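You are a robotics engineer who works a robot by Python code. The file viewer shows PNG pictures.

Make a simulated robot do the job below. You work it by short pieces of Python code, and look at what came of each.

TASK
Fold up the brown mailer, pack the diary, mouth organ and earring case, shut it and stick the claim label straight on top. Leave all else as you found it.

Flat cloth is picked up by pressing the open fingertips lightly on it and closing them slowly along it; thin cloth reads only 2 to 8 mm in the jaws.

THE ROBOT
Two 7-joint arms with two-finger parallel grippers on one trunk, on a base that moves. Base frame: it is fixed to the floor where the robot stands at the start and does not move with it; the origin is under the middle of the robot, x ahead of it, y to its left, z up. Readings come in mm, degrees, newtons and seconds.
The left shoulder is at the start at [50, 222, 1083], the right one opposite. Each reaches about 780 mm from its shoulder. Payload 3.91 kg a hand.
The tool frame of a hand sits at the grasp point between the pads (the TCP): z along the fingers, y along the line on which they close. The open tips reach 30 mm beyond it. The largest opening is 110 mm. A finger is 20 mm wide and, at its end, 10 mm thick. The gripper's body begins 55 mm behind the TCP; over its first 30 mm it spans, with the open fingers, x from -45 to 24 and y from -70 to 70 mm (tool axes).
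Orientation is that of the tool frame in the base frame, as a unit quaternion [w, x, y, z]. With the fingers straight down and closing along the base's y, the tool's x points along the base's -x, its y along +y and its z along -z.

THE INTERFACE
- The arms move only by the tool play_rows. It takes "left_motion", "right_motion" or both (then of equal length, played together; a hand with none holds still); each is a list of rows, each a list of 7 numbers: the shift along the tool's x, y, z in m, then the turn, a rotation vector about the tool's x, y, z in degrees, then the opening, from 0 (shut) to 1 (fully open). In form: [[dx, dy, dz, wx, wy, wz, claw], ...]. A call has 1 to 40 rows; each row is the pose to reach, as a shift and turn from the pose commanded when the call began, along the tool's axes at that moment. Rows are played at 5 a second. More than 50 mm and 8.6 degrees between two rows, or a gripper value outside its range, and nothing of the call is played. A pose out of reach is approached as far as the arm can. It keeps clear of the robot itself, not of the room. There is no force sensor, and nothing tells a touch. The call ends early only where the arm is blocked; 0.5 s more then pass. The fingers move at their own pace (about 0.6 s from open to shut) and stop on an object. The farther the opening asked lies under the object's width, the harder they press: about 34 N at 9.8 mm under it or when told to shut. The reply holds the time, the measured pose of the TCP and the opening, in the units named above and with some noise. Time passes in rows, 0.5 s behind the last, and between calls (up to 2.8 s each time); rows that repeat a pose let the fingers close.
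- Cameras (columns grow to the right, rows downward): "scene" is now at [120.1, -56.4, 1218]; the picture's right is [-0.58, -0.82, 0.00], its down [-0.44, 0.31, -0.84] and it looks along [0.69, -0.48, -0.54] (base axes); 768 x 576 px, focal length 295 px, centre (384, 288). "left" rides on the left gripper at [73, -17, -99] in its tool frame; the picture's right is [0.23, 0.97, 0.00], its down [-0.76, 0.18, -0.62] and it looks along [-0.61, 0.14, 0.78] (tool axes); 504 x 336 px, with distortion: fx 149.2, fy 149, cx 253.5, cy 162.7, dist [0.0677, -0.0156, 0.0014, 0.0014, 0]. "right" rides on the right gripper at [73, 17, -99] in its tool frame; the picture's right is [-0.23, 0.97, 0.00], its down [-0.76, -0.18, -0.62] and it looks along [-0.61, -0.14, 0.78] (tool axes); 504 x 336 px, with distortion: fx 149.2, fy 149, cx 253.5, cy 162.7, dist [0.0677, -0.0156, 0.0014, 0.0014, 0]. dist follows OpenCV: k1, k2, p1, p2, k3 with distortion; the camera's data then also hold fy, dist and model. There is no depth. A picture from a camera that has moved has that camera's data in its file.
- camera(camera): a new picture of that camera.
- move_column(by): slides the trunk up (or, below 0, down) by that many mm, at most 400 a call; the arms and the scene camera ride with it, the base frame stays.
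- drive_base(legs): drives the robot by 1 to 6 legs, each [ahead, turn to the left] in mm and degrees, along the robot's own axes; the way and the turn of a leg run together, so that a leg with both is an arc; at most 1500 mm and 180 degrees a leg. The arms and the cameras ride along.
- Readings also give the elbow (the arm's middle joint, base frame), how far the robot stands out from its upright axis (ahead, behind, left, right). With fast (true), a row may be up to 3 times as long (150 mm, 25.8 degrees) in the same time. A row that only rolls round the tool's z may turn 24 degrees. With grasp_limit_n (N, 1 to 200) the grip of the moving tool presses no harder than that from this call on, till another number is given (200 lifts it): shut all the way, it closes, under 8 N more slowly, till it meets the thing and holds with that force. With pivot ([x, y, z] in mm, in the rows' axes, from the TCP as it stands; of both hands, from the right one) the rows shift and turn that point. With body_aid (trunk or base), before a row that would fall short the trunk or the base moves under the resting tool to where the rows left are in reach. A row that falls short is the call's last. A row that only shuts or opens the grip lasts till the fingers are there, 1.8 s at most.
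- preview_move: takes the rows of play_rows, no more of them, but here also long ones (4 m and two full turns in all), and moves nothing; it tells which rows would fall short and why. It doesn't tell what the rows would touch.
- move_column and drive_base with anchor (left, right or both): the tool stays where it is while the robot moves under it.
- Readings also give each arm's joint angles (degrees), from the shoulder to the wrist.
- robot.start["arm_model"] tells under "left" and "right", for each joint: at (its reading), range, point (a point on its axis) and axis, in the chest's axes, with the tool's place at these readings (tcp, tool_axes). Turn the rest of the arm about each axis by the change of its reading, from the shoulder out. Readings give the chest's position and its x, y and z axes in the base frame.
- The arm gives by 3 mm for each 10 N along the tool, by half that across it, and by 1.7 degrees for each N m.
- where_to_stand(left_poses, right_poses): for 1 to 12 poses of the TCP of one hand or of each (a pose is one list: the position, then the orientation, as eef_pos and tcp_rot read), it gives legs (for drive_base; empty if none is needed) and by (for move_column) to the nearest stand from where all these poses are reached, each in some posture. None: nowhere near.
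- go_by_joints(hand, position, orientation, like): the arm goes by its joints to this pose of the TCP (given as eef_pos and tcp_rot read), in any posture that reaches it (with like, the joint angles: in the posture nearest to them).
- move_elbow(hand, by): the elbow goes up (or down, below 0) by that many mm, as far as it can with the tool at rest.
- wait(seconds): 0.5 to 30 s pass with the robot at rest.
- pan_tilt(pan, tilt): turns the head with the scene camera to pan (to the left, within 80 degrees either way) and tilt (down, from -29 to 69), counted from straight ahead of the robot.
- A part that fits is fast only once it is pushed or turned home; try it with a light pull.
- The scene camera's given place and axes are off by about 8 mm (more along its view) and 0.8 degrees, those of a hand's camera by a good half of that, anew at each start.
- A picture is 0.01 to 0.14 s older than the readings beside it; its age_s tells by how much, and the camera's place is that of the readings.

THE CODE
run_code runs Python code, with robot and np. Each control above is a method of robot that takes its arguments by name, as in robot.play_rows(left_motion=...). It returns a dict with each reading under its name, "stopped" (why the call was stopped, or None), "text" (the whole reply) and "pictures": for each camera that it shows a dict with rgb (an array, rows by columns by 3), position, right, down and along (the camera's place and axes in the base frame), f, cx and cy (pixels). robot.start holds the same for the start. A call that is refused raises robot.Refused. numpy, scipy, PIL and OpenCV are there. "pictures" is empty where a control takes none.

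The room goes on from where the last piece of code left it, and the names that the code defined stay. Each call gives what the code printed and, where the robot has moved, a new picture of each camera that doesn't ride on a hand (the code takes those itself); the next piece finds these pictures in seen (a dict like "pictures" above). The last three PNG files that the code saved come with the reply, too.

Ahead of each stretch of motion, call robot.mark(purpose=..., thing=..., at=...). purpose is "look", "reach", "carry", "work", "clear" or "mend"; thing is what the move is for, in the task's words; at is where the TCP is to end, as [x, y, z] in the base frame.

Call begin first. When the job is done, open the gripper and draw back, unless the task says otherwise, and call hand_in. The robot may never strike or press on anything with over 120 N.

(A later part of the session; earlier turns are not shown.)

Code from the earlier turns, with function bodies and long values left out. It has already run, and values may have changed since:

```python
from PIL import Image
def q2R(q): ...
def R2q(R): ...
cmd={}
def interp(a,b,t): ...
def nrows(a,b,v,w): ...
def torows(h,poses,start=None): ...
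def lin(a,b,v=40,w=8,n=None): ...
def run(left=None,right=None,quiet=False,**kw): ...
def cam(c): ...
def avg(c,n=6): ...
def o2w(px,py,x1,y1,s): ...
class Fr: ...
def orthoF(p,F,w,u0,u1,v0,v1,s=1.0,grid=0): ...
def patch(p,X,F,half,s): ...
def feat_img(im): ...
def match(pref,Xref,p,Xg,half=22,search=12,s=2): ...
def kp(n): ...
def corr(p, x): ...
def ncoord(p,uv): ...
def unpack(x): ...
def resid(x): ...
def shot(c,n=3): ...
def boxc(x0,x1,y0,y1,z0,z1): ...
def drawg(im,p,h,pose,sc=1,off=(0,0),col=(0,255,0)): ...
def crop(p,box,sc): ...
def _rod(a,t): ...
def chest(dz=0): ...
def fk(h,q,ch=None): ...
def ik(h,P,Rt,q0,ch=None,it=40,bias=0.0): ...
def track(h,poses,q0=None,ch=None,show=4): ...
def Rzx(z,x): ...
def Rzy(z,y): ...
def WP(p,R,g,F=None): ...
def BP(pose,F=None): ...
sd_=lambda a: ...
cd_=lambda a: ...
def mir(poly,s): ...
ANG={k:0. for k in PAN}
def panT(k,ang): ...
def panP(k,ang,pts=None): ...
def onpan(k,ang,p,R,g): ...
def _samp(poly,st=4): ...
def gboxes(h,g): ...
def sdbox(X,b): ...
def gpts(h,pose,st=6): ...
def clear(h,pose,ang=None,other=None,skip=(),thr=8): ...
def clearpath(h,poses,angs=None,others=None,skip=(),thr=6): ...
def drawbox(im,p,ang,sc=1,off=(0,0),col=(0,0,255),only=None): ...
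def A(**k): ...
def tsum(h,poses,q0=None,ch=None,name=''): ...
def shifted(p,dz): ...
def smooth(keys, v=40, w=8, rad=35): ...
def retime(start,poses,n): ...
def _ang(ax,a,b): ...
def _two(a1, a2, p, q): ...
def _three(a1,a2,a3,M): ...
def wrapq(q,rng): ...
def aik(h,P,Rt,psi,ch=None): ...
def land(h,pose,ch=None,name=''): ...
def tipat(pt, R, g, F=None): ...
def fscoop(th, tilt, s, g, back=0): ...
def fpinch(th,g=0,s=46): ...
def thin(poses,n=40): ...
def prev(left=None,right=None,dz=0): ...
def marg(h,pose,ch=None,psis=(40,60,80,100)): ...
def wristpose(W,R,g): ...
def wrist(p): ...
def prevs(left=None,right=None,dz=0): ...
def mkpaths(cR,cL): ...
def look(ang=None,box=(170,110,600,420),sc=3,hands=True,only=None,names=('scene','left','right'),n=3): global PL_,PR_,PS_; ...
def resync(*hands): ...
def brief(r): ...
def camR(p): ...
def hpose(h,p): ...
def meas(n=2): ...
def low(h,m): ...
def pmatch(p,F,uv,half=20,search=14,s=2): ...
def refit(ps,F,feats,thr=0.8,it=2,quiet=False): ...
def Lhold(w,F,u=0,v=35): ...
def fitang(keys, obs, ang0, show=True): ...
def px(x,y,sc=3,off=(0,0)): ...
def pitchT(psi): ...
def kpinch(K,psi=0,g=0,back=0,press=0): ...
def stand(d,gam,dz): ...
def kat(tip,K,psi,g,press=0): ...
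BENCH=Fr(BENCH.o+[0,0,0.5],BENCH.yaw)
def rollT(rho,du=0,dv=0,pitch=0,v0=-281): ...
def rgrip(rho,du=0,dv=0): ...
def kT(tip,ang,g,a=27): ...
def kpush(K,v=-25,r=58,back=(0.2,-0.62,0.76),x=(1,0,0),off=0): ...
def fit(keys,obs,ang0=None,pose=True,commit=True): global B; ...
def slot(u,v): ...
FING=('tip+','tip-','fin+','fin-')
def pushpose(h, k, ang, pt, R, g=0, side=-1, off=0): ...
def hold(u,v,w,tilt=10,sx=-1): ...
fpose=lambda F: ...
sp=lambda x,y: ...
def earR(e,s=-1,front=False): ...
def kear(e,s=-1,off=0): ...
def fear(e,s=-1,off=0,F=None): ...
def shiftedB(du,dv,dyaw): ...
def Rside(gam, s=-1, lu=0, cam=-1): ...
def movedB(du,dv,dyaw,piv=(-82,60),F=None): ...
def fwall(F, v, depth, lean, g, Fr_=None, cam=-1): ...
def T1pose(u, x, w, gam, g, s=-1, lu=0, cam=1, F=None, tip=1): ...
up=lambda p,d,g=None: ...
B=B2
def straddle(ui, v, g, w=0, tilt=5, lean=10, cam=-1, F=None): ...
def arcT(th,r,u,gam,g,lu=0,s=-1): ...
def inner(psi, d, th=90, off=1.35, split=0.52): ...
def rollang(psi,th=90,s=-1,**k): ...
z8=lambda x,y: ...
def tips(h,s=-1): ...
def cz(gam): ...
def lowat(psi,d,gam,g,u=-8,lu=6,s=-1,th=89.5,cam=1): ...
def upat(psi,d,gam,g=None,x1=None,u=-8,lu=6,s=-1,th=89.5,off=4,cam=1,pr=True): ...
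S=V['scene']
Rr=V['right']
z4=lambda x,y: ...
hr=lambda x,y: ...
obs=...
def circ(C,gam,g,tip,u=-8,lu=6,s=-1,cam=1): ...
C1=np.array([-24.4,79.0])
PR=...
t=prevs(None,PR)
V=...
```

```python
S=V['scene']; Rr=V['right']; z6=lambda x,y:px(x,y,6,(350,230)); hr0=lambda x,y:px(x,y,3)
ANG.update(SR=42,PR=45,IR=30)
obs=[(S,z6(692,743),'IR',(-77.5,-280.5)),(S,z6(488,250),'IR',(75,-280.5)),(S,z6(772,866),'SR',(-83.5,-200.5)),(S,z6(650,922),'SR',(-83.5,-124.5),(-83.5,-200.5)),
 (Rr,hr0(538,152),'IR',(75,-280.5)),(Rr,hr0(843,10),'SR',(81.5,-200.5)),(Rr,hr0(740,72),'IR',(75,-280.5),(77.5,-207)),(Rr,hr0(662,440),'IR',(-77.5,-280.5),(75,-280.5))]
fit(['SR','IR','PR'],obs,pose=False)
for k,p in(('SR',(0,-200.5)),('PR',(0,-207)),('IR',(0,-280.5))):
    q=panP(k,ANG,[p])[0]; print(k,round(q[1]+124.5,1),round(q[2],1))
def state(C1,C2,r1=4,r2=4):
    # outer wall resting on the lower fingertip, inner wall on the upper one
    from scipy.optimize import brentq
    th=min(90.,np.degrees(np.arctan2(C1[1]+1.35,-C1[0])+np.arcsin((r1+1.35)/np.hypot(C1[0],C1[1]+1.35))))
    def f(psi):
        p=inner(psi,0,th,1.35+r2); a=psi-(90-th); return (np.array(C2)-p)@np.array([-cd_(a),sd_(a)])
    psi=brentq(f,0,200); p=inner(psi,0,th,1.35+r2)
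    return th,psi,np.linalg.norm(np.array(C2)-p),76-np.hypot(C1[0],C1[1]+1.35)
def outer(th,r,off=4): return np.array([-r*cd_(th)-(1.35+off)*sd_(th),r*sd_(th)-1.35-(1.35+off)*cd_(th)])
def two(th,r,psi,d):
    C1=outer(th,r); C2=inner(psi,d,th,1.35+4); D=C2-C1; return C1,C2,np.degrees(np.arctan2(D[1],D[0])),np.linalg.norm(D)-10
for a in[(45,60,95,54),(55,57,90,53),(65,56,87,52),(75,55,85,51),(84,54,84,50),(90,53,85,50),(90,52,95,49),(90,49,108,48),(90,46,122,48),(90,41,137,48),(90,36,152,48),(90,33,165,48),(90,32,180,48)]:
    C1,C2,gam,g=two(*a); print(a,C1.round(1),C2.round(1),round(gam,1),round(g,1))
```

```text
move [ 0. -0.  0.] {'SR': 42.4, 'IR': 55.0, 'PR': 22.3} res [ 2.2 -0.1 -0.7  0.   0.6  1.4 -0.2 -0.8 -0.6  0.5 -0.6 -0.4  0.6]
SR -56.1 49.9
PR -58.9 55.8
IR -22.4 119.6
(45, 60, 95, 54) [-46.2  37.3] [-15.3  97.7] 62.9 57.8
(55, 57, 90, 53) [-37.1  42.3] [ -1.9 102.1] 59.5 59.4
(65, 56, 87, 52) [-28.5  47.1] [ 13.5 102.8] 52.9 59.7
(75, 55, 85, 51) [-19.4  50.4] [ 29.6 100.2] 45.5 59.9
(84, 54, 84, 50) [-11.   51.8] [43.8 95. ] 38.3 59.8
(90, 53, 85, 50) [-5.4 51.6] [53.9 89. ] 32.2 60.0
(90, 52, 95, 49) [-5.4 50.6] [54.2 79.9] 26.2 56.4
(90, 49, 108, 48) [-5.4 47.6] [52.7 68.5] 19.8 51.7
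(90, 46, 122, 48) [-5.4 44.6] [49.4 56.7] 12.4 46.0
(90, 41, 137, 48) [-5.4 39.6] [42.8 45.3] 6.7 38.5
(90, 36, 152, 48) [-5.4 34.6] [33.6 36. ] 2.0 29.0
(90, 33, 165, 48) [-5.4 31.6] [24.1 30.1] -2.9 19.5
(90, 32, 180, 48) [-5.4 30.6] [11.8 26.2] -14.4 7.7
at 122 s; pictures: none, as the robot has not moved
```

```python
def twop(th,r,psi,d,**k):
    C1,C2,gam,g=two(th,r,psi,d); return circ(C2,gam,g,2,**k)
SEQ=[(46,60,94,53),(56,57,90,52),(66,56,87,51),(76,55,85,50),(84,54,84,50),(89.5,53,86,50),(90,52,97,49),(90,49,110,48)]
PR=[circ([-42,101],57,22,2),circ([-41,101],55,42,2),circ([-38,101],55,60,2),circ([-27,100],58,60,2)]+[twop(*a) for a in SEQ]
angs=[ANG]*4+[rollang(a[2],a[0]) for a in SEQ]
for p,a in zip(PR,angs): print(BP(p)[0].round(1),round(p[2]),{k:round(float(v),1) for k,v in clear('right',p,a,cmd['left'],thr=6).items()})
t=prevs(None,PR); print(t)
if 'every row' in t:
    robot.mark(purpose='work',thing='brown mailer (right side wall up, inner wall rolled over)',at=PR[-1][0].round().tolist())
    r=run(None,PR); tips('right'); ANG.update(angs[-1])
    V=look(ANG,box=(330,250,510,430),sc=6,only=['SR','PR','IR','F'],names=('scene','right'))
```

```text
[ -11.1 -196.   101.1] 22 {('tip+', 'IR'): 2.2, ('tip-', 'IR'): 0.4}
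[ -11.1 -200.8   93.9] 42 {('tip+', 'PR'): 3.9, ('tip+', 'IR'): 3.9, ('tip-', 'IR'): -0.5}
[ -11.1 -202.9   86.6] 60 {('tip-', 'IR'): -2.9}
[ -11.1 -191.1   83.5] 60 {('tip+', 'SR'): 5.1, ('tip+', 'PR'): 5.8, ('tip-', 'IR'): -5.5}
[ -11.1 -176.9   79.3] 57 {('tip+', 'SR'): -1.6, ('tip+', 'PR'): 3.9, ('tip-', 'IR'): -2.1}
[ -11.1 -164.4   85. ] 58 {('tip+', 'SR'): -1.9, ('tip-', 'IR'): -1.8}
[ -11.1 -150.7   90. ] 59 {('tip+', 'SR'): -1.6, ('tip-', 'IR'): -2.7}
[ -11.1 -136.    92.6] 59 {('tip+', 'SR'): -1.8, ('tip-', 'IR'): -2.6}
[ -11.1 -123.5   92.9] 60 {('tip+', 'FR'): 4.4, ('tip+', 'SR'): -2.6, ('tip-', 'IR'): -2.7}
[ -11.1 -113.9   91.1] 60 {('tip+', 'FR'): -0.3, ('tip+', 'KR'): 5.5, ('tip+', 'SR'): -2.3, ('tip-', 'IR'): -2.7}
[ -11.1 -110.4   86.9] 56 {('tip+', 'FR'): -0.6, ('tip+', 'KR'): 5.2, ('tip+', 'SR'): -1.5, ('tip-', 'IR'): -2.4}
[ -11.1 -108.8   80.8] 51 {('tip+', 'FR'): -0.4, ('tip+', 'KR'): 4.8, ('tip+', 'SR'): -1.6, ('fin+', 'SR'): 5.2, ('tip-', 'IR'): -2.1}
every row is in reach
left B [-56.4  53.   34.8] err [-1.7 -1.5  8.4] rot [-0.2 -1.   0.5] open 65.8 q [67, 40, -104, 127, -120, 68, 13]
right B [ -11.2 -110.8   84.9] err [-0.  -2.1  4.1] rot [-0.6  0.2 -0.1] open 51.0 q [50, 41, -70, 120, -116, 79, 62]
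t 124.3 stopped None chest [106.5, -428.3, 1203.5]
right 1 u -8.1 x -1.6 w 48.7
right -1 u -8.0 x 47.0 w 64.2
at 124 s; pictures: scene, s.png, h.png
```

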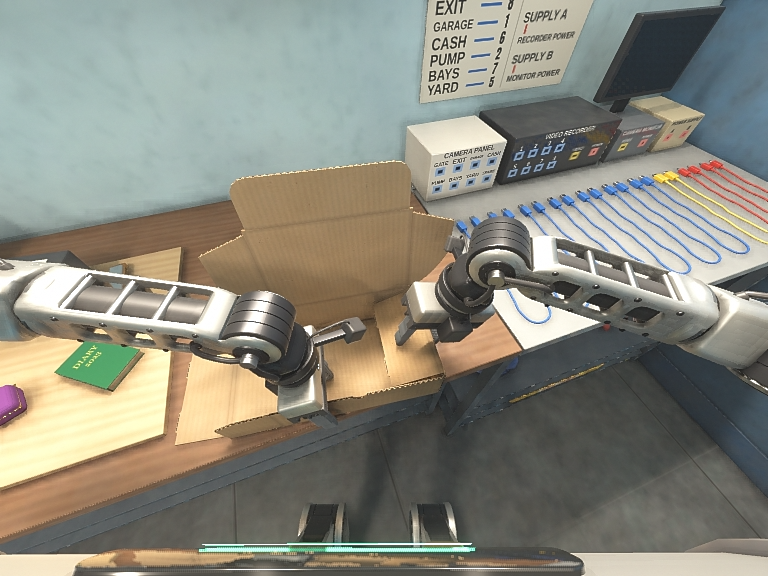

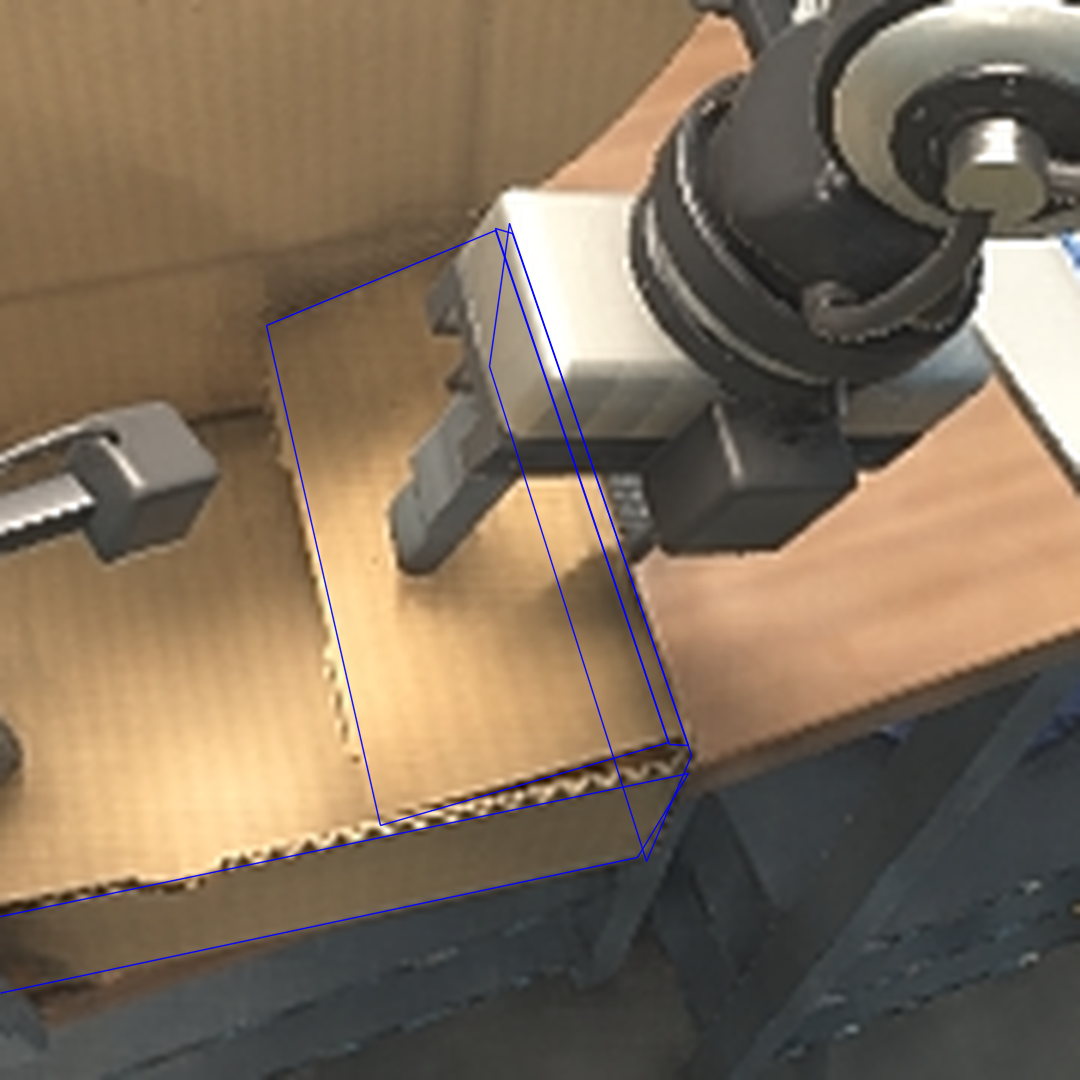

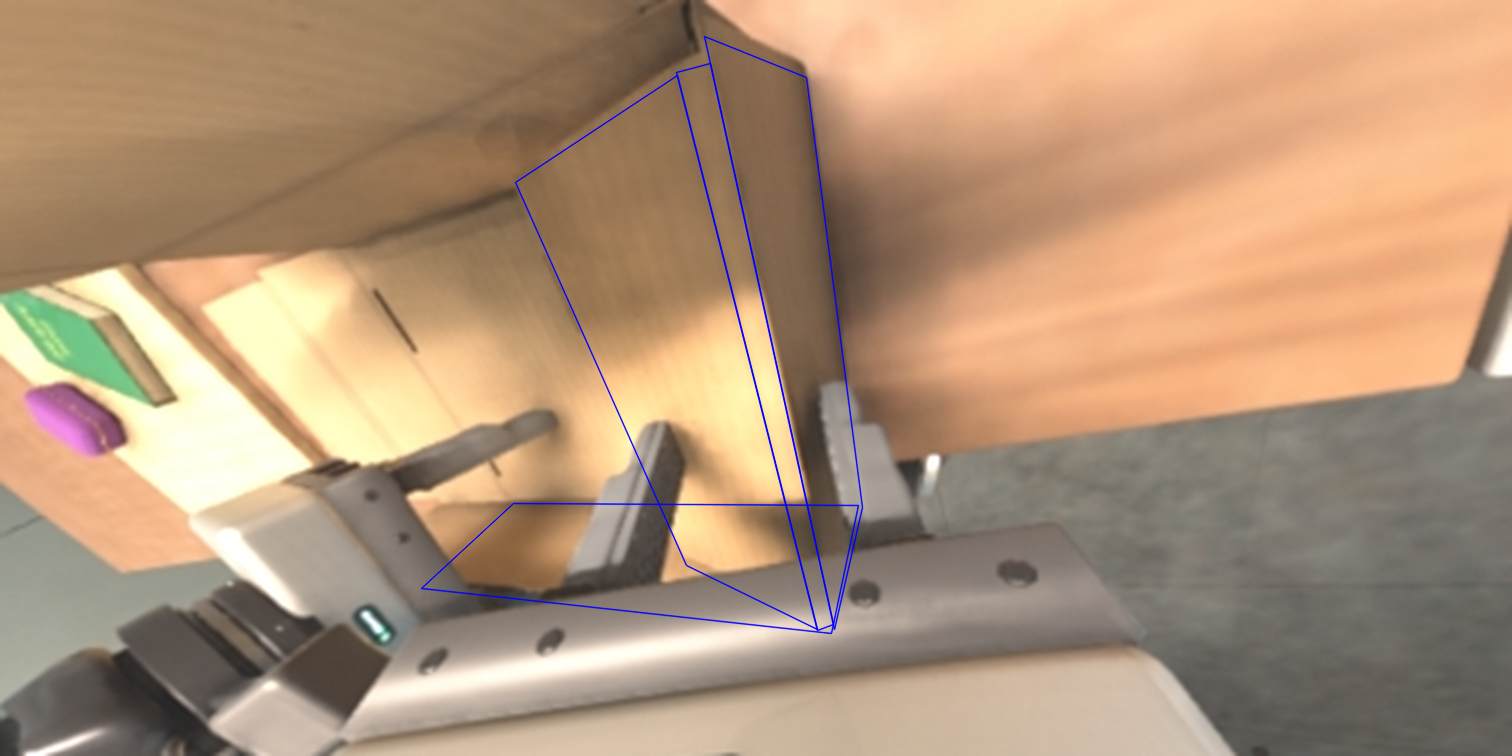

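```python
PR=[twop(90,46,124,48),twop(90,42,138,47),twop(90,38,152,46),T1pose(-8,-0.6,30,0,21,lu=6),T1pose(-8,-0.6,28,0,13,lu=6),T1pose(-8,4.0,26,0,0,lu=6),T1pose(-8,4.0,22,0,0,lu=6)]
for p in PR: print(BP(p)[0].round(1),round(p[2]),{k:round(float(v),1) for k,v in clear('right',p,rollang(180),cmd['left'],thr=6,skip=('SR','IR','PR','FR','KR')).items()})
t=prevs(None,PR); print(t)
if 'every row' in t:
    robot.mark(purpose='work',thing='brown mailer (press the right inner wall home)',at=PR[-1][0].round().tolist())
    r=run(None,PR); tips('right'); ANG.update(SR=90,PR=90,IR=90); print(r['text'])
    V=look(ANG,box=(330,250,510,430),sc=6,only=['SR','PR','IR','F'],names=('scene','right'))
```

```text
[ -11.1 -107.5   74.2] 45 {}
[ -11.1 -108.8   67.7] 37 {}
[ -11.1 -111.6   62. ] 28 {}
[ -11.1 -114.6   59.8] 21 {}
[ -11.1 -118.6   57.8] 13 {}
[ -11.1 -120.5   55.8] 0 {}
[ -11.1 -120.5   51.8] 0 {}
every row is in reach
left B [-56.3  53.3  34.8] err [-1.6 -1.1  8.4] rot [-0.3 -1.1  0.5] open 66.1 q [67, 40, -104, 127, -120, 68, 13]
right B [ -11.  -118.7   66.5] err [ 0.2  1.8 14.7] rot [ 1.  -0.4 -0.2] open 18.4 q [54, 33, -78, 118, -125, 93, 68]
t 126.1 stopped None chest [105.1, -427.0, 1204.3]
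right 1 u -7.7 x -2.8 w 36.5
right -1 u -7.6 x 15.6 w 36.9
time_s: 126.1
left_eef_pos: [367.4, -534.1, 857.0]
left_tcp_rot: [-0.094, -0.524, 0.846, -0.019]
left_opening: 66.1
left_joint angles: [67.1, 39.5, -103.5, 126.7, -120.0, 68.4, 13.4]
left_elbow: [566.1, -284.9, 1107.0]
right_eef_pos: [331.9, -708.4, 888.7]
right_tcp_rot: [0.004, 0.972, -0.229, 0.056]
right_opening: 18.4
right_joint angles: [54.4, 33.1, -77.8, 117.9, -125.2, 92.7, 68.0]
right_elbow: [92.2, -879.8, 1055.2]
right joints allow a turn about the tool's z of: [130.0, -260.0]
trunk travel left (down, up): [-446.0, 37.0]
robot x, y, heading: [105.5, -428.3, -38.3]
stands out: [438.0, 293.0, 461.0, 431.0]
chest position: [105.1, -427.0, 1204.3]
chest axes: [[0.7884, -0.6151, 0.0031], [0.6151, 0.7884, -0.0002], [-0.0023, 0.0021, 1.0]]
head pan, tilt: [-0.1, 51.9]
at 126 s; pictures: scene, s.png, h.png
```

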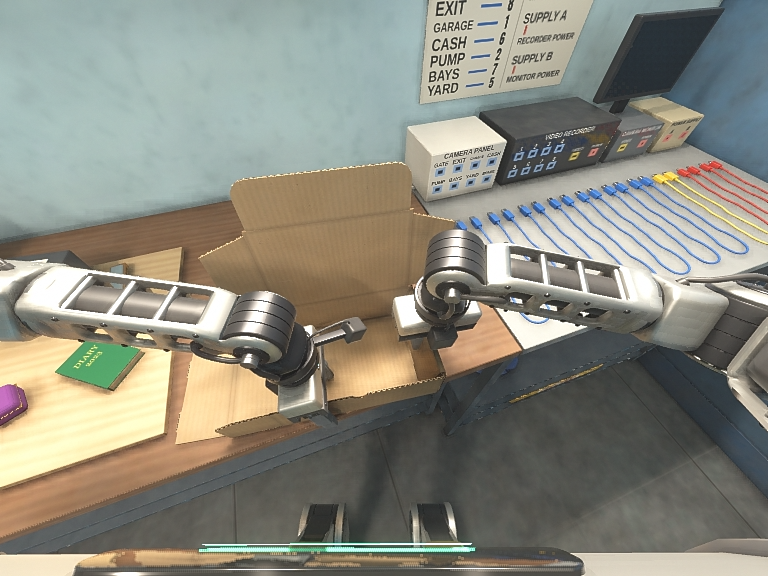

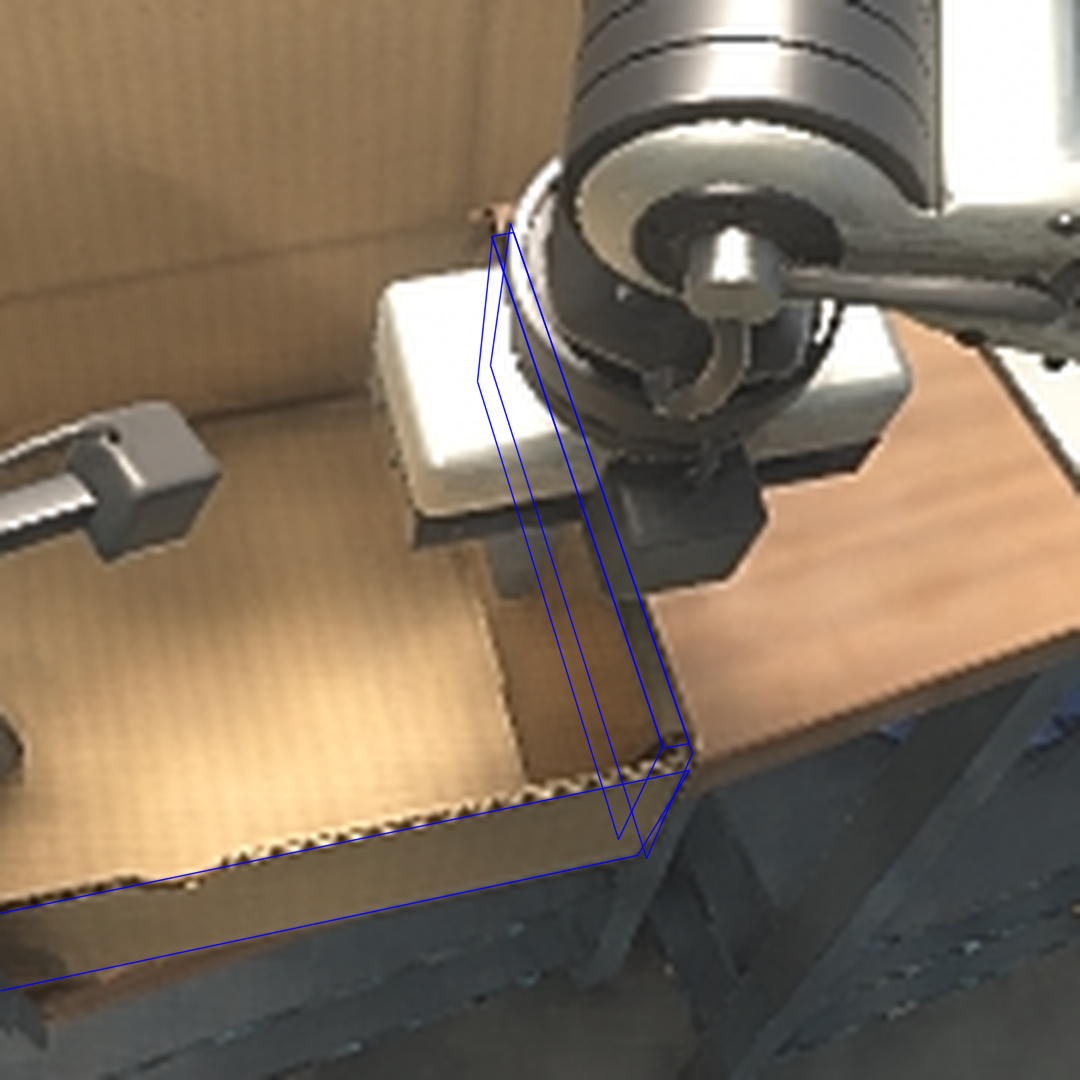

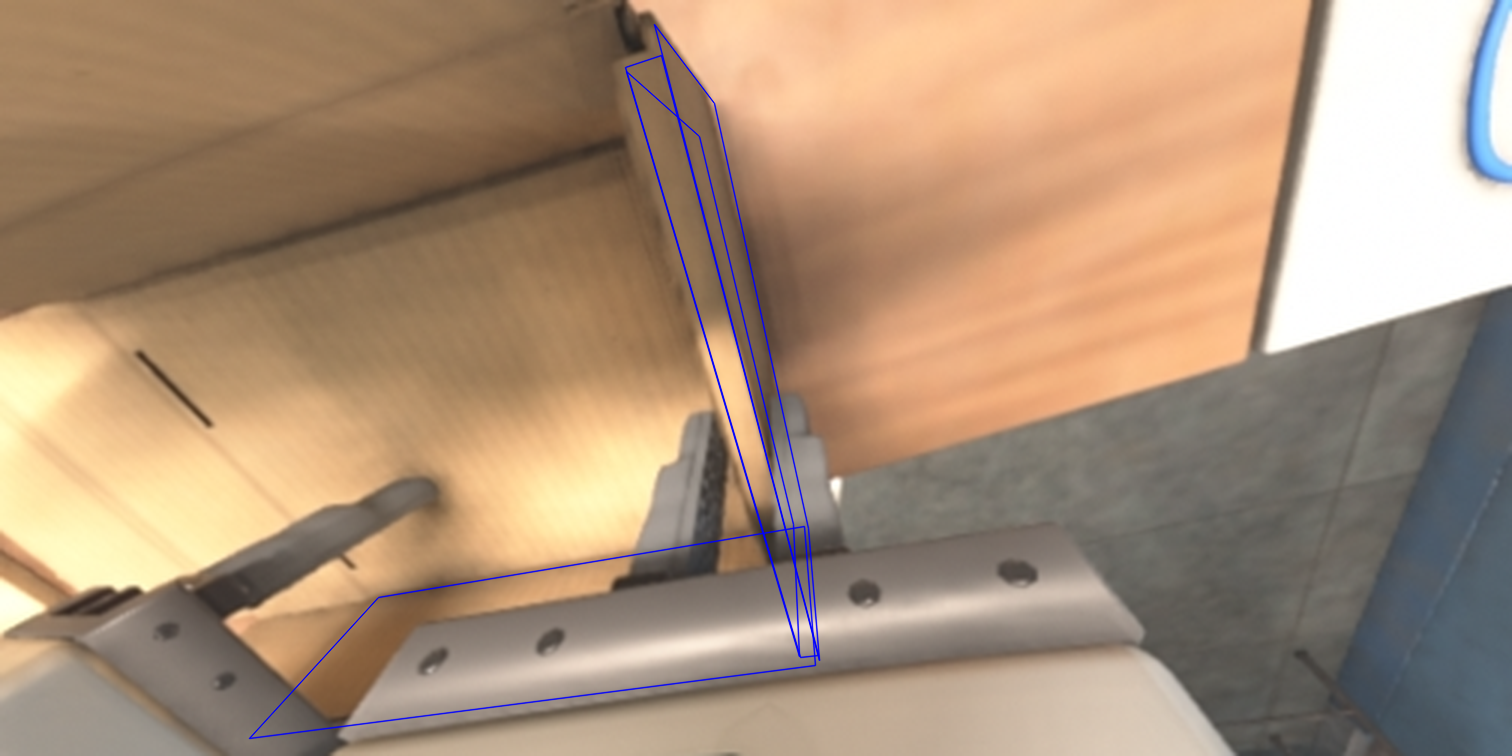

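```python
PR=[T1pose(-8,4.0,31,0,0,lu=6),T1pose(-8,4.0,38,0,0,lu=6),T1pose(-8,4.0,39,0,0,lu=6)]
robot.mark(purpose='work',thing='brown mailer (press the right inner wall out against the ears)',at=PR[-1][0].round().tolist())
r=run(None,PR); tips('right')
V=look(ANG,box=(330,250,510,430),sc=6,only=['SR','PR','IR','F'],names=('scene','right'))
```

```text
left B [-56.2  52.9  34.9] err [-1.6 -1.5  8.5] rot [-0.1 -1.   0.3] open 66.2 q [67, 40, -104, 127, -120, 68, 13]
right B [ -10.9 -122.8   68.4] err [ 0.2 -2.3 -0.4] rot [-0.1 -0.1 -0.1] open 8.7 q [56, 33, -79, 118, -125, 93, 69]
t 127.7 stopped None chest [106.1, -428.9, 1205.3]
right 1 u -7.7 x -2.7 w 38.6
right -1 u -7.7 x 6.0 w 38.6
at 128 s; pictures: scene, s.png, h.png
```

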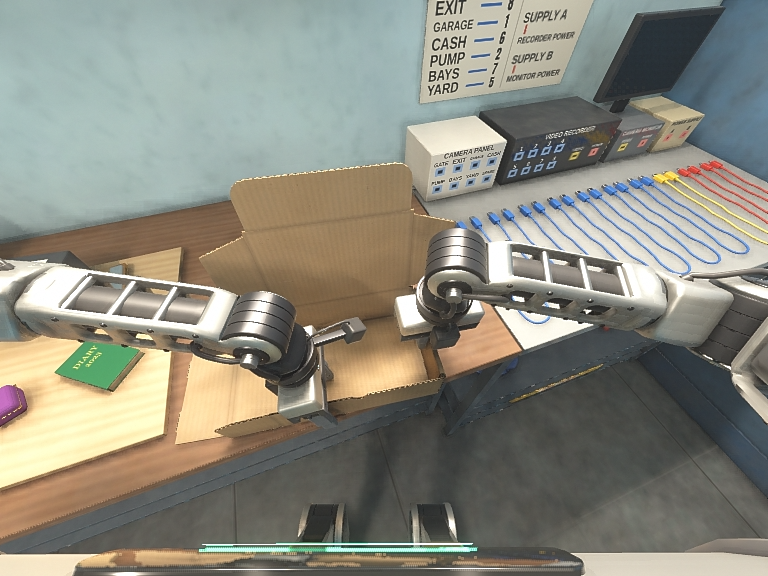

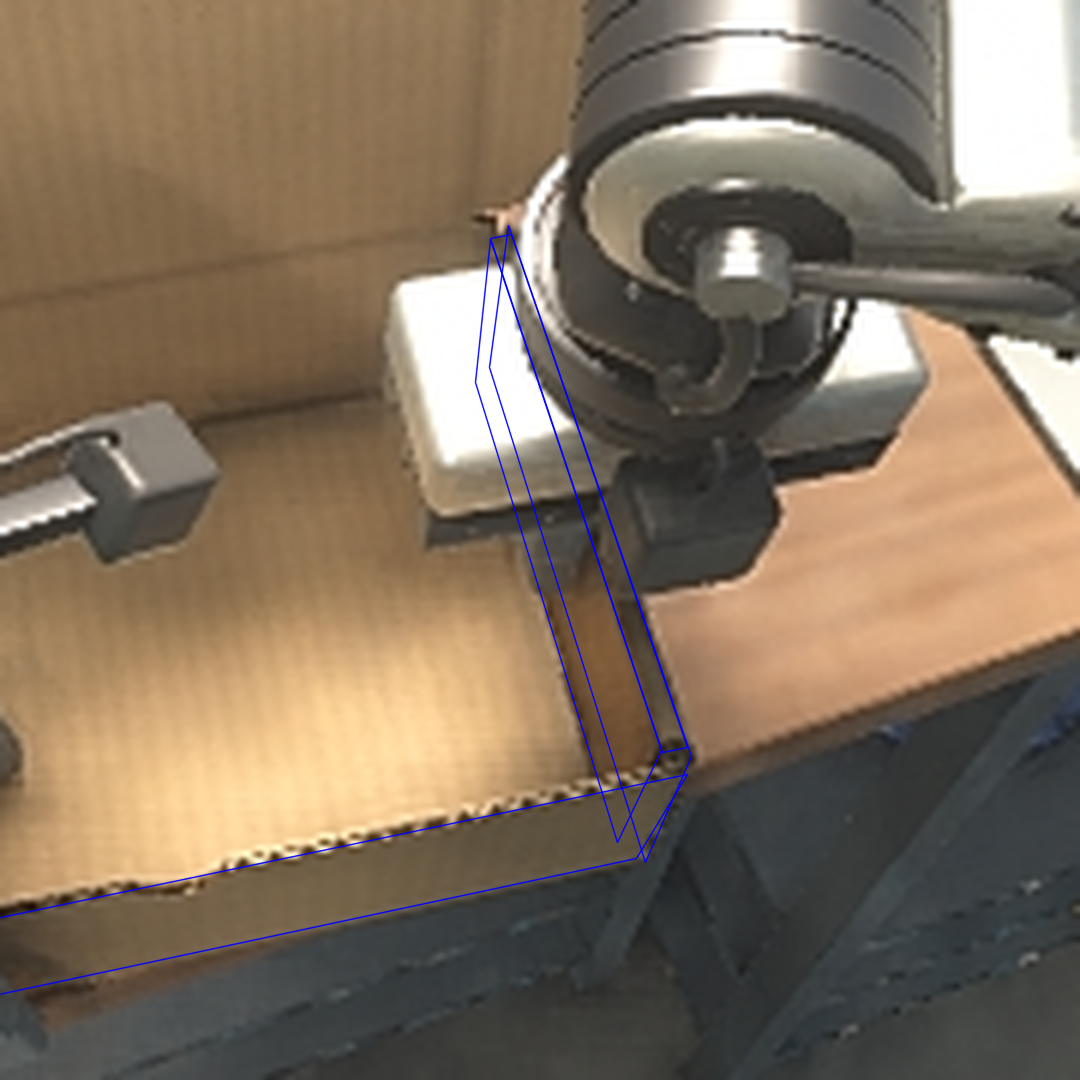

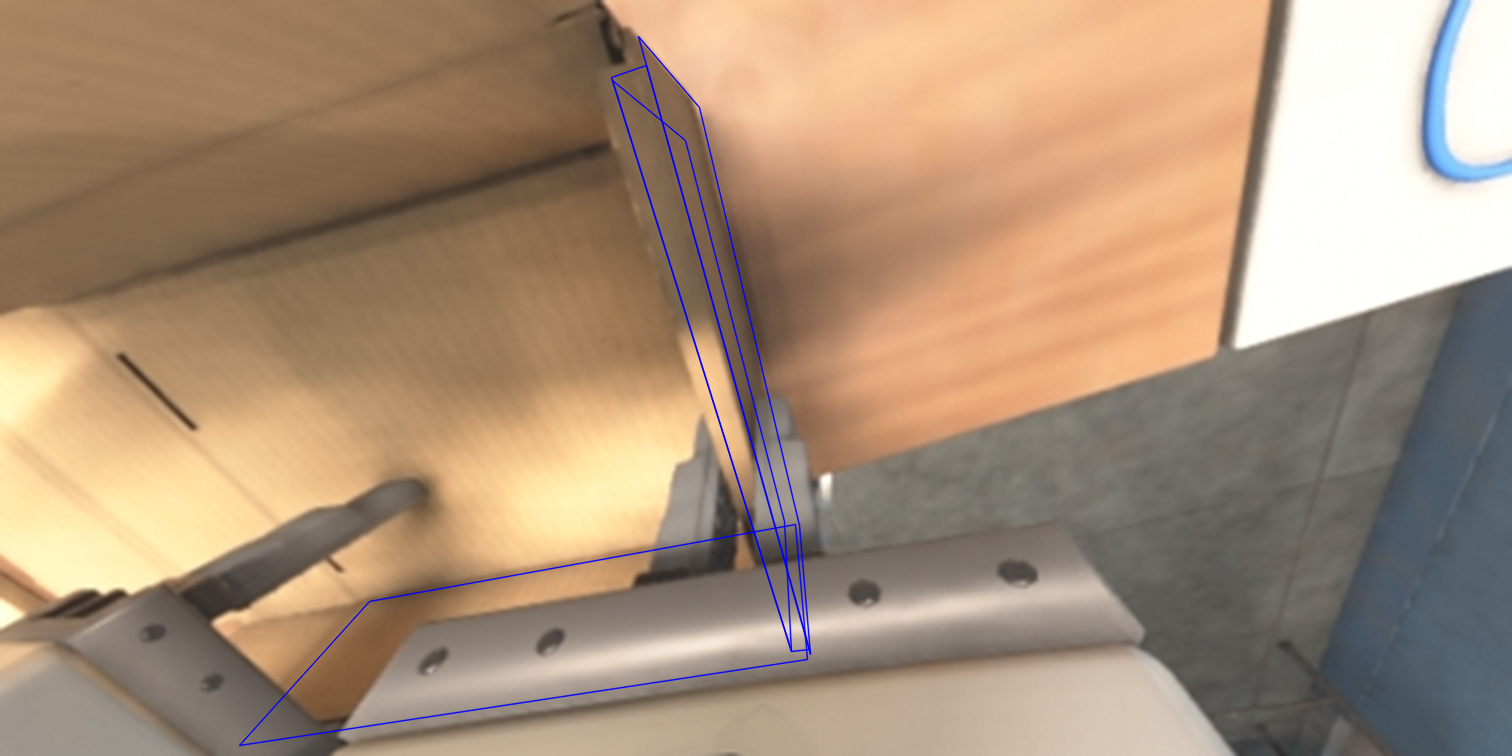

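```python
S0=shot('scene',6)
PR=[T1pose(-8,3.5,33,0,0,lu=6),T1pose(-8,3.5,27,0,0,lu=6),T1pose(-8,3.5,23,0,0,lu=6)]
robot.mark(purpose='work',thing='brown mailer (press the right inner wall down)',at=PR[-1][0].round().tolist())
r=run(None,PR); tips('right'); print([k for k in r.keys()])
S1=shot('scene',6)
Image.fromarray(np.hstack([crop(S0,(405,335,455,395),14),crop(S1,(405,335,455,395),14)])).save('z.png')
```

```text
left B [-56.5  52.9  34.7] err [-1.8 -1.5  8.3] rot [-0.1 -1.3  0.3] open 66.2 q [67, 40, -104, 127, -120, 68, 13]
right B [ -11.3 -120.5   68.5] err [-0.2  0.5 15.7] rot [-0.3 -0.2  0.1] open 9.2 q [56, 33, -79, 118, -125, 93, 68]
t 128.6 stopped None chest [104.1, -427.9, 1204.8]
right 1 u -8.0 x -0.8 w 38.7
right -1 u -8.1 x 8.4 w 38.6
['stopped', 'text', 'time_s', 'left_eef_pos', 'left_tcp_rot', 'left_opening', 'left_joint angles', 'left_elbow', 'right_eef_pos', 'right_tcp_rot', 'right_opening', 'right_joint angles', 'right_elbow', "right joints allow a turn about the tool's z of", 'trunk travel left (down, up)', 'robot x, y, heading', 'stands out', 'chest position', 'chest axes', 'head pan, tilt', 'pictures']
at 129 s; pictures: scene, z.png
```

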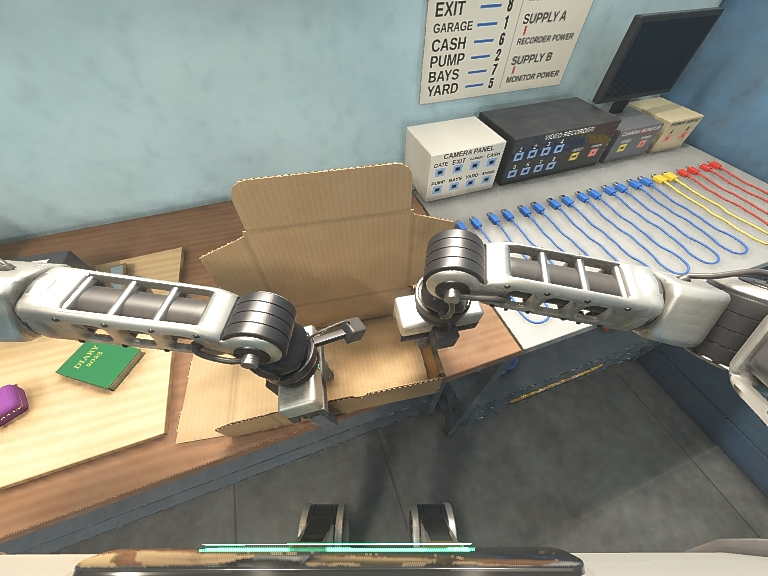

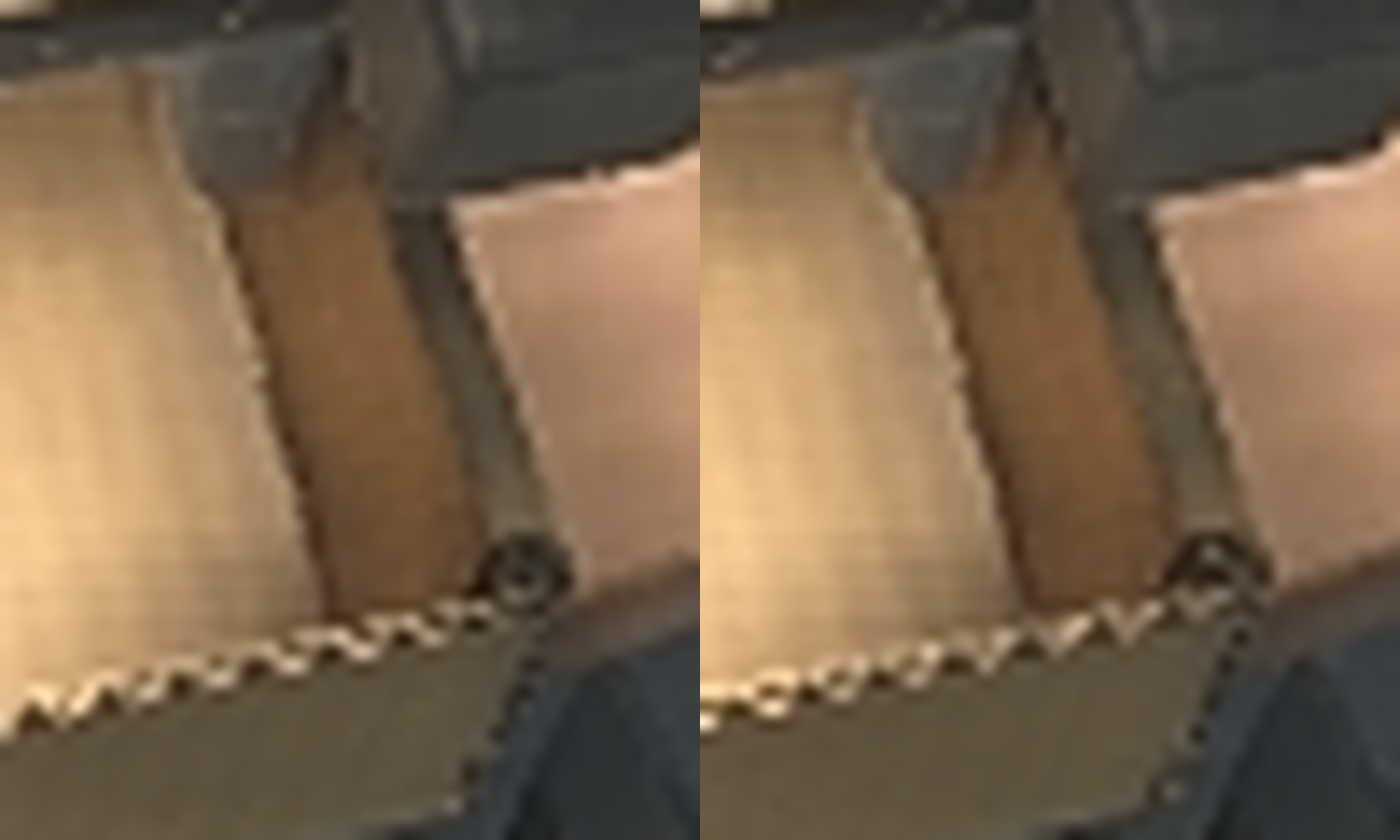

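```python
PR=[T1pose(-8,3.5,32,0,0,lu=6),T1pose(-8,3.5,38.5,0,0,lu=6),T1pose(-8,-1.5,38.5,0,22,lu=6)]
robot.mark(purpose='work',thing='brown mailer (check that the right tabs hold)',at=PR[-1][0].round().tolist())
r=run(None,PR); tips('right')
S2=shot('scene',6); R2=shot('right',4)
Image.fromarray(np.hstack([crop(S1,(405,335,455,395),14),crop(S2,(405,335,455,395),14)])).save('z.png')
Image.fromarray(crop(R2,(150,0,330,220),6)).save('h.png')
```

```text
left B [-56.2  52.9  34.9] err [-1.6 -1.5  8.5] rot [-0.1 -0.9  0.4] open 66.0 q [67, 40, -104, 127, -120, 68, 13]
right B [ -12.4 -116.4   68.6] err [-1.3 -1.4  0.3] rot [-0.3  0.3  0. ] open 22.0 q [56, 32, -79, 118, -125, 94, 69]
t 129.7 stopped None chest [106.1, -428.4, 1205.4]
right 1 u -9.4 x -3.0 w 38.8
right -1 u -9.4 x 19.0 w 38.7
at 130 s; pictures: scene, z.png, h.png
```

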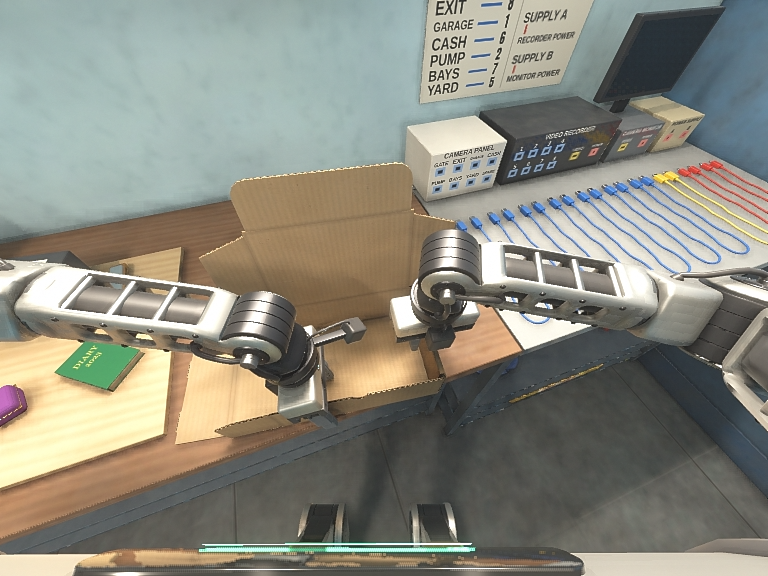

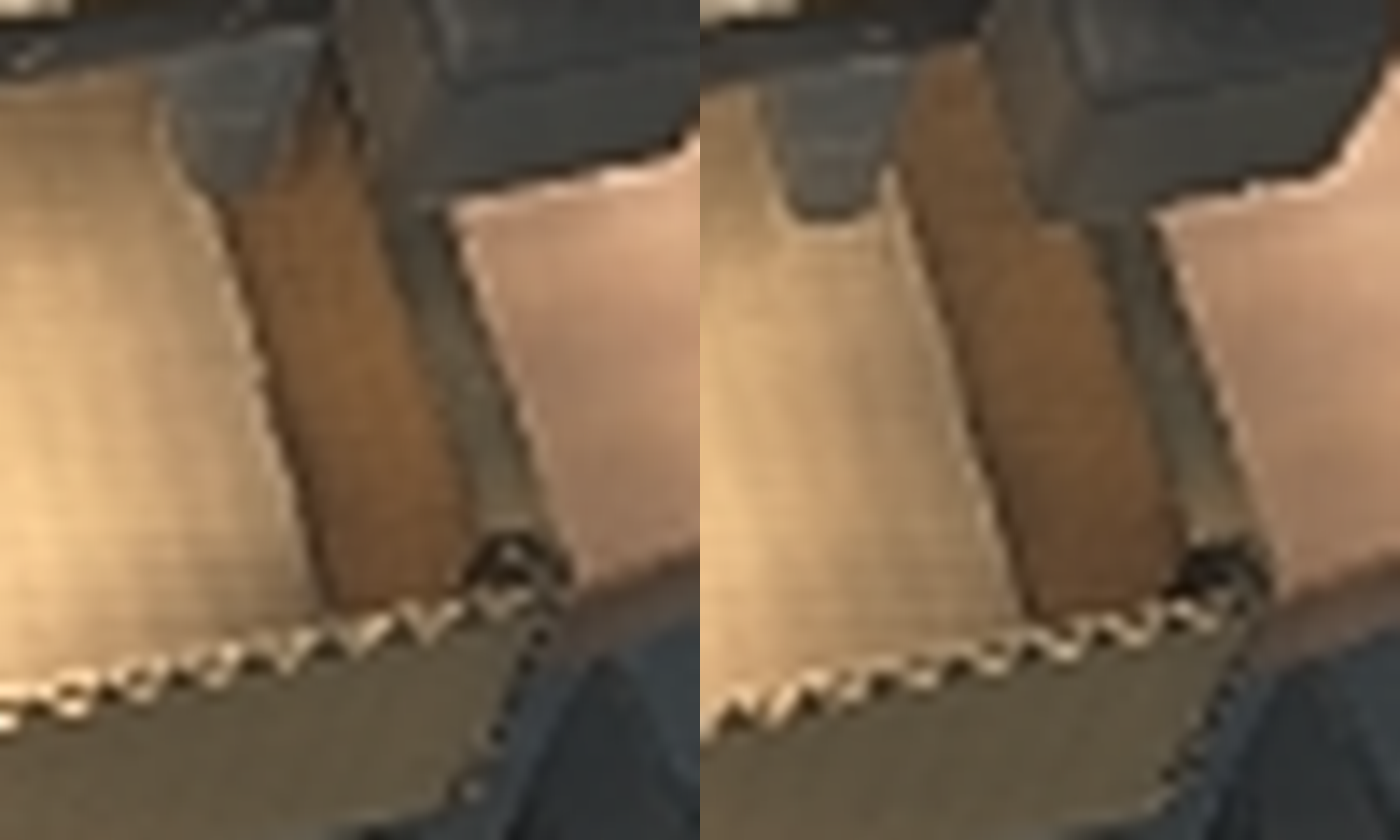

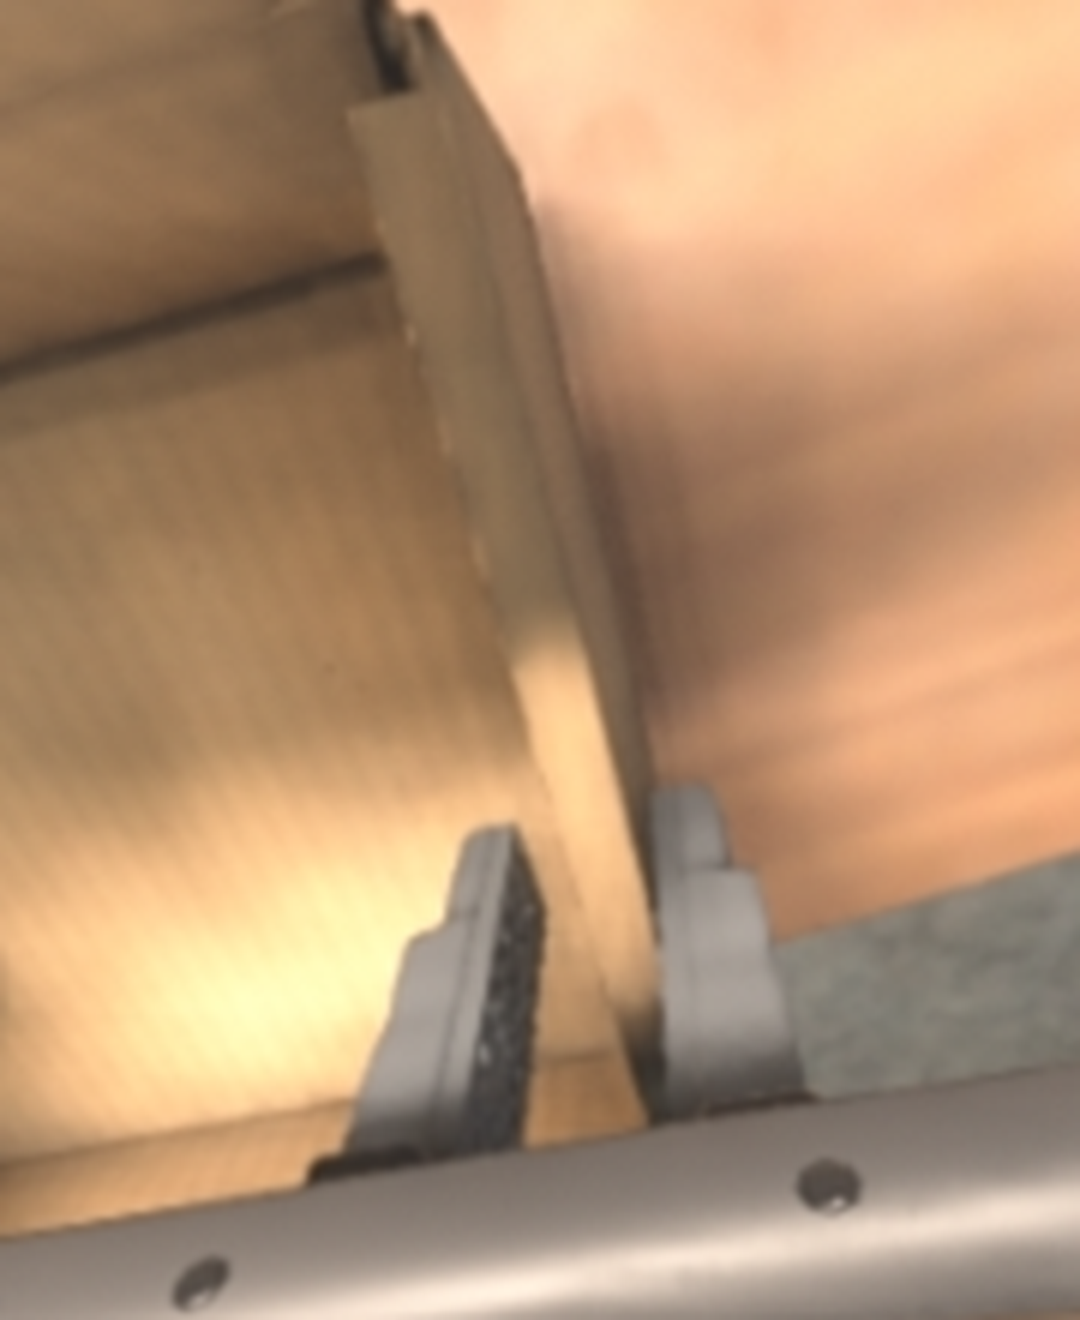

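```python
print(FING)
S=shot('scene',4); V={'scene':S}
a=crop(S,(150,130,500,470),4); drawbox(a,S,A(K=86,F=87.5,FR=90,KR=90,SL=0),4,(150,130)); Image.fromarray(a).save('s.png')
print(BENCH.l(B.w([0,0,0])),B.yaw)
def benchB(x,y,dyaw=0): 
    p=BENCH.w([x,y,2.7]); return Fr(p,BENCH.yaw+dyaw)
for y in(-20,-80,-130):
    F3=benchB(50,y); print('--- y',y)
    land('left',T1pose(-72,-150,-10,55,0,s=1,F=F3),name='scoop')
    land('left',T1pose(-8,-30,50,55,58,s=1,lu=6,F=F3),name='push')
    land('left',T1pose(-8,-2,50,30,58,s=1,lu=6,F=F3),name='roll')
    land('left',T1pose(-8,4,36,0,0,s=1,lu=6,F=F3),name='squeeze')
    land('right',T1pose(0,135,0,8,110,s=-1,lu=15,F=F3),name='press8')
    land('right',T1pose(0,135,0,38,110,s=-1,lu=15,F=F3),name='press38')
    land('right',T1pose(-8,4,12,0,0,s=-1,lu=6,F=F3),name='wall')
```

```text
('tip+', 'tip-', 'fin+', 'fin-')
[ 82.67 -19.31   2.7 ] -26.28441242776544
--- y -20
scoop left  | br1 psi 10-140 best 130 m27 [26, 95, -108, 117, 18, 31, -88] | br-1 psi 10-140 best 140 m18 [-48, 98, -39, 117, -145, -35, 78]
push left  | br1 psi 0-140 best 60 m4 [-49, 51, 9, 140, -100, 41, 33] | br-1 psi 0-140 best 60 m4 [-49, 51, 9, 140, 80, -41, -147]
roll left NONE
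squeeze left  | br1 psi 60-120 best 70 m5 [34, 42, -69, 139, -137, 106, 101] | br-1 psi 60-120 best 70 m5 [34, 42, -69, 139, 43, -106, -79]
press8 right  | br1 psi 0-140 best 100 m29 [66, 6, -104, 111, -134, 77, 94] | br-1 psi 0-140 best 90 m30 [58, 7, -97, 111, 42, -83, -93]
press38 right  | br1 psi 0-130 best 60 m25 [29, 25, -66, 119, -134, 65, 59] | br-1 psi 0-130 best 60 m25 [29, 25, -66, 119, 46, -65, -121]
wall right  | br1 psi 40-130 best 80 m25 [51, 35, -80, 119, -129, 90, 60] | br-1 psi 40-130 best 80 m25 [51, 35, -80, 119, 51, -90, -120]
--- y -80
scoop left  | br1 psi 0-120 best 20 m19 [-47, 5, 31, 123, -100, 88, -7] | br-1 psi 0-120 best 120 m7 [-54, 89, -24, 123, -157, -19, 89]
push left  | br1 psi 0-90 best 60 m3 [-27, 55, -16, 141, -123, 38, 59] | br-1 psi 0-100 best 60 m3 [-27, 55, -16, 141, 57, -38, -121]
roll left  | br1 psi 10-120 best 60 m2 [17, 44, -52, 142, -144, 80, 93] | br-1 psi 0-120 best 60 m2 [17, 44, -52, 142, 36, -80, -87]
squeeze left  | br1 psi 60-140 best 90 m14 [61, 32, -93, 130, -126, 95, 117] | br-1 psi 60-140 best 90 m14 [61, 32, -93, 130, 54, -95, -63]
press8 right  | br1 psi 50-140 best 90 m26 [58, 19, -96, 117, -138, 80, 83] | br-1 psi 0-140 best 80 m27 [49, 20, -88, 117, 38, -85, -104]
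press38 right  | br1 psi 0-120 best 60 m23 [26, 34, -59, 121, -125, 64, 50] | br-1 psi 0-120 best 60 m23 [26, 34, -59, 121, 55, -64, -130]
wall right  | br1 psi 30-120 best 80 m25 [50, 45, -76, 119, -126, 86, 51] | br-1 psi 30-120 best 80 m25 [50, 45, -76, 119, 54, -86, -129]
--- y -130
scoop left  | br1 psi 0-110 best 20 m17 [-48, 8, 19, 127, -105, 78, -1] | br-1 psi 100-110 best 100 m17 [-38, 77, -32, 127, 145, -8, 145]
push left  | br1 psi 0-110 best 60 m5 [-6, 52, -38, 139, -139, 40, 78] | br-1 psi 0-110 best 60 m5 [-6, 52, -38, 139, 41, -40, -102]
roll left  | br1 psi 20-130 best 60 m8 [26, 34, -60, 136, -146, 83, 98] | br-1 psi 0-130 best 60 m8 [26, 34, -60, 136, 34, -83, -82]
squeeze left  | br1 psi 70-140 best 100 m23 [71, 21, -100, 121, -119, 88, 123] | br-1 psi 70-140 best 100 m23 [71, 21, -100, 121, 61, -88, -57]
press8 right  | br1 psi 40-130 best 80 m23 [49, 29, -85, 121, -140, 82, 70] | br-1 psi 10-130 best 60 m23 [30, 25, -66, 121, 31, -92, -124]
press38 right  | br1 psi 0-120 best 60 m24 [23, 41, -51, 120, -117, 63, 41] | br-1 psi 10-120 best 60 m24 [23, 41, -51, 120, 63, -63, -139]
wall right  | br1 psi 20-120 best 80 m27 [50, 52, -74, 117, -123, 82, 43] | br-1 psi 30-120 best 80 m27 [50, 52, -74, 117, 57, -82, -137]
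at 130 s; pictures: s.png
```

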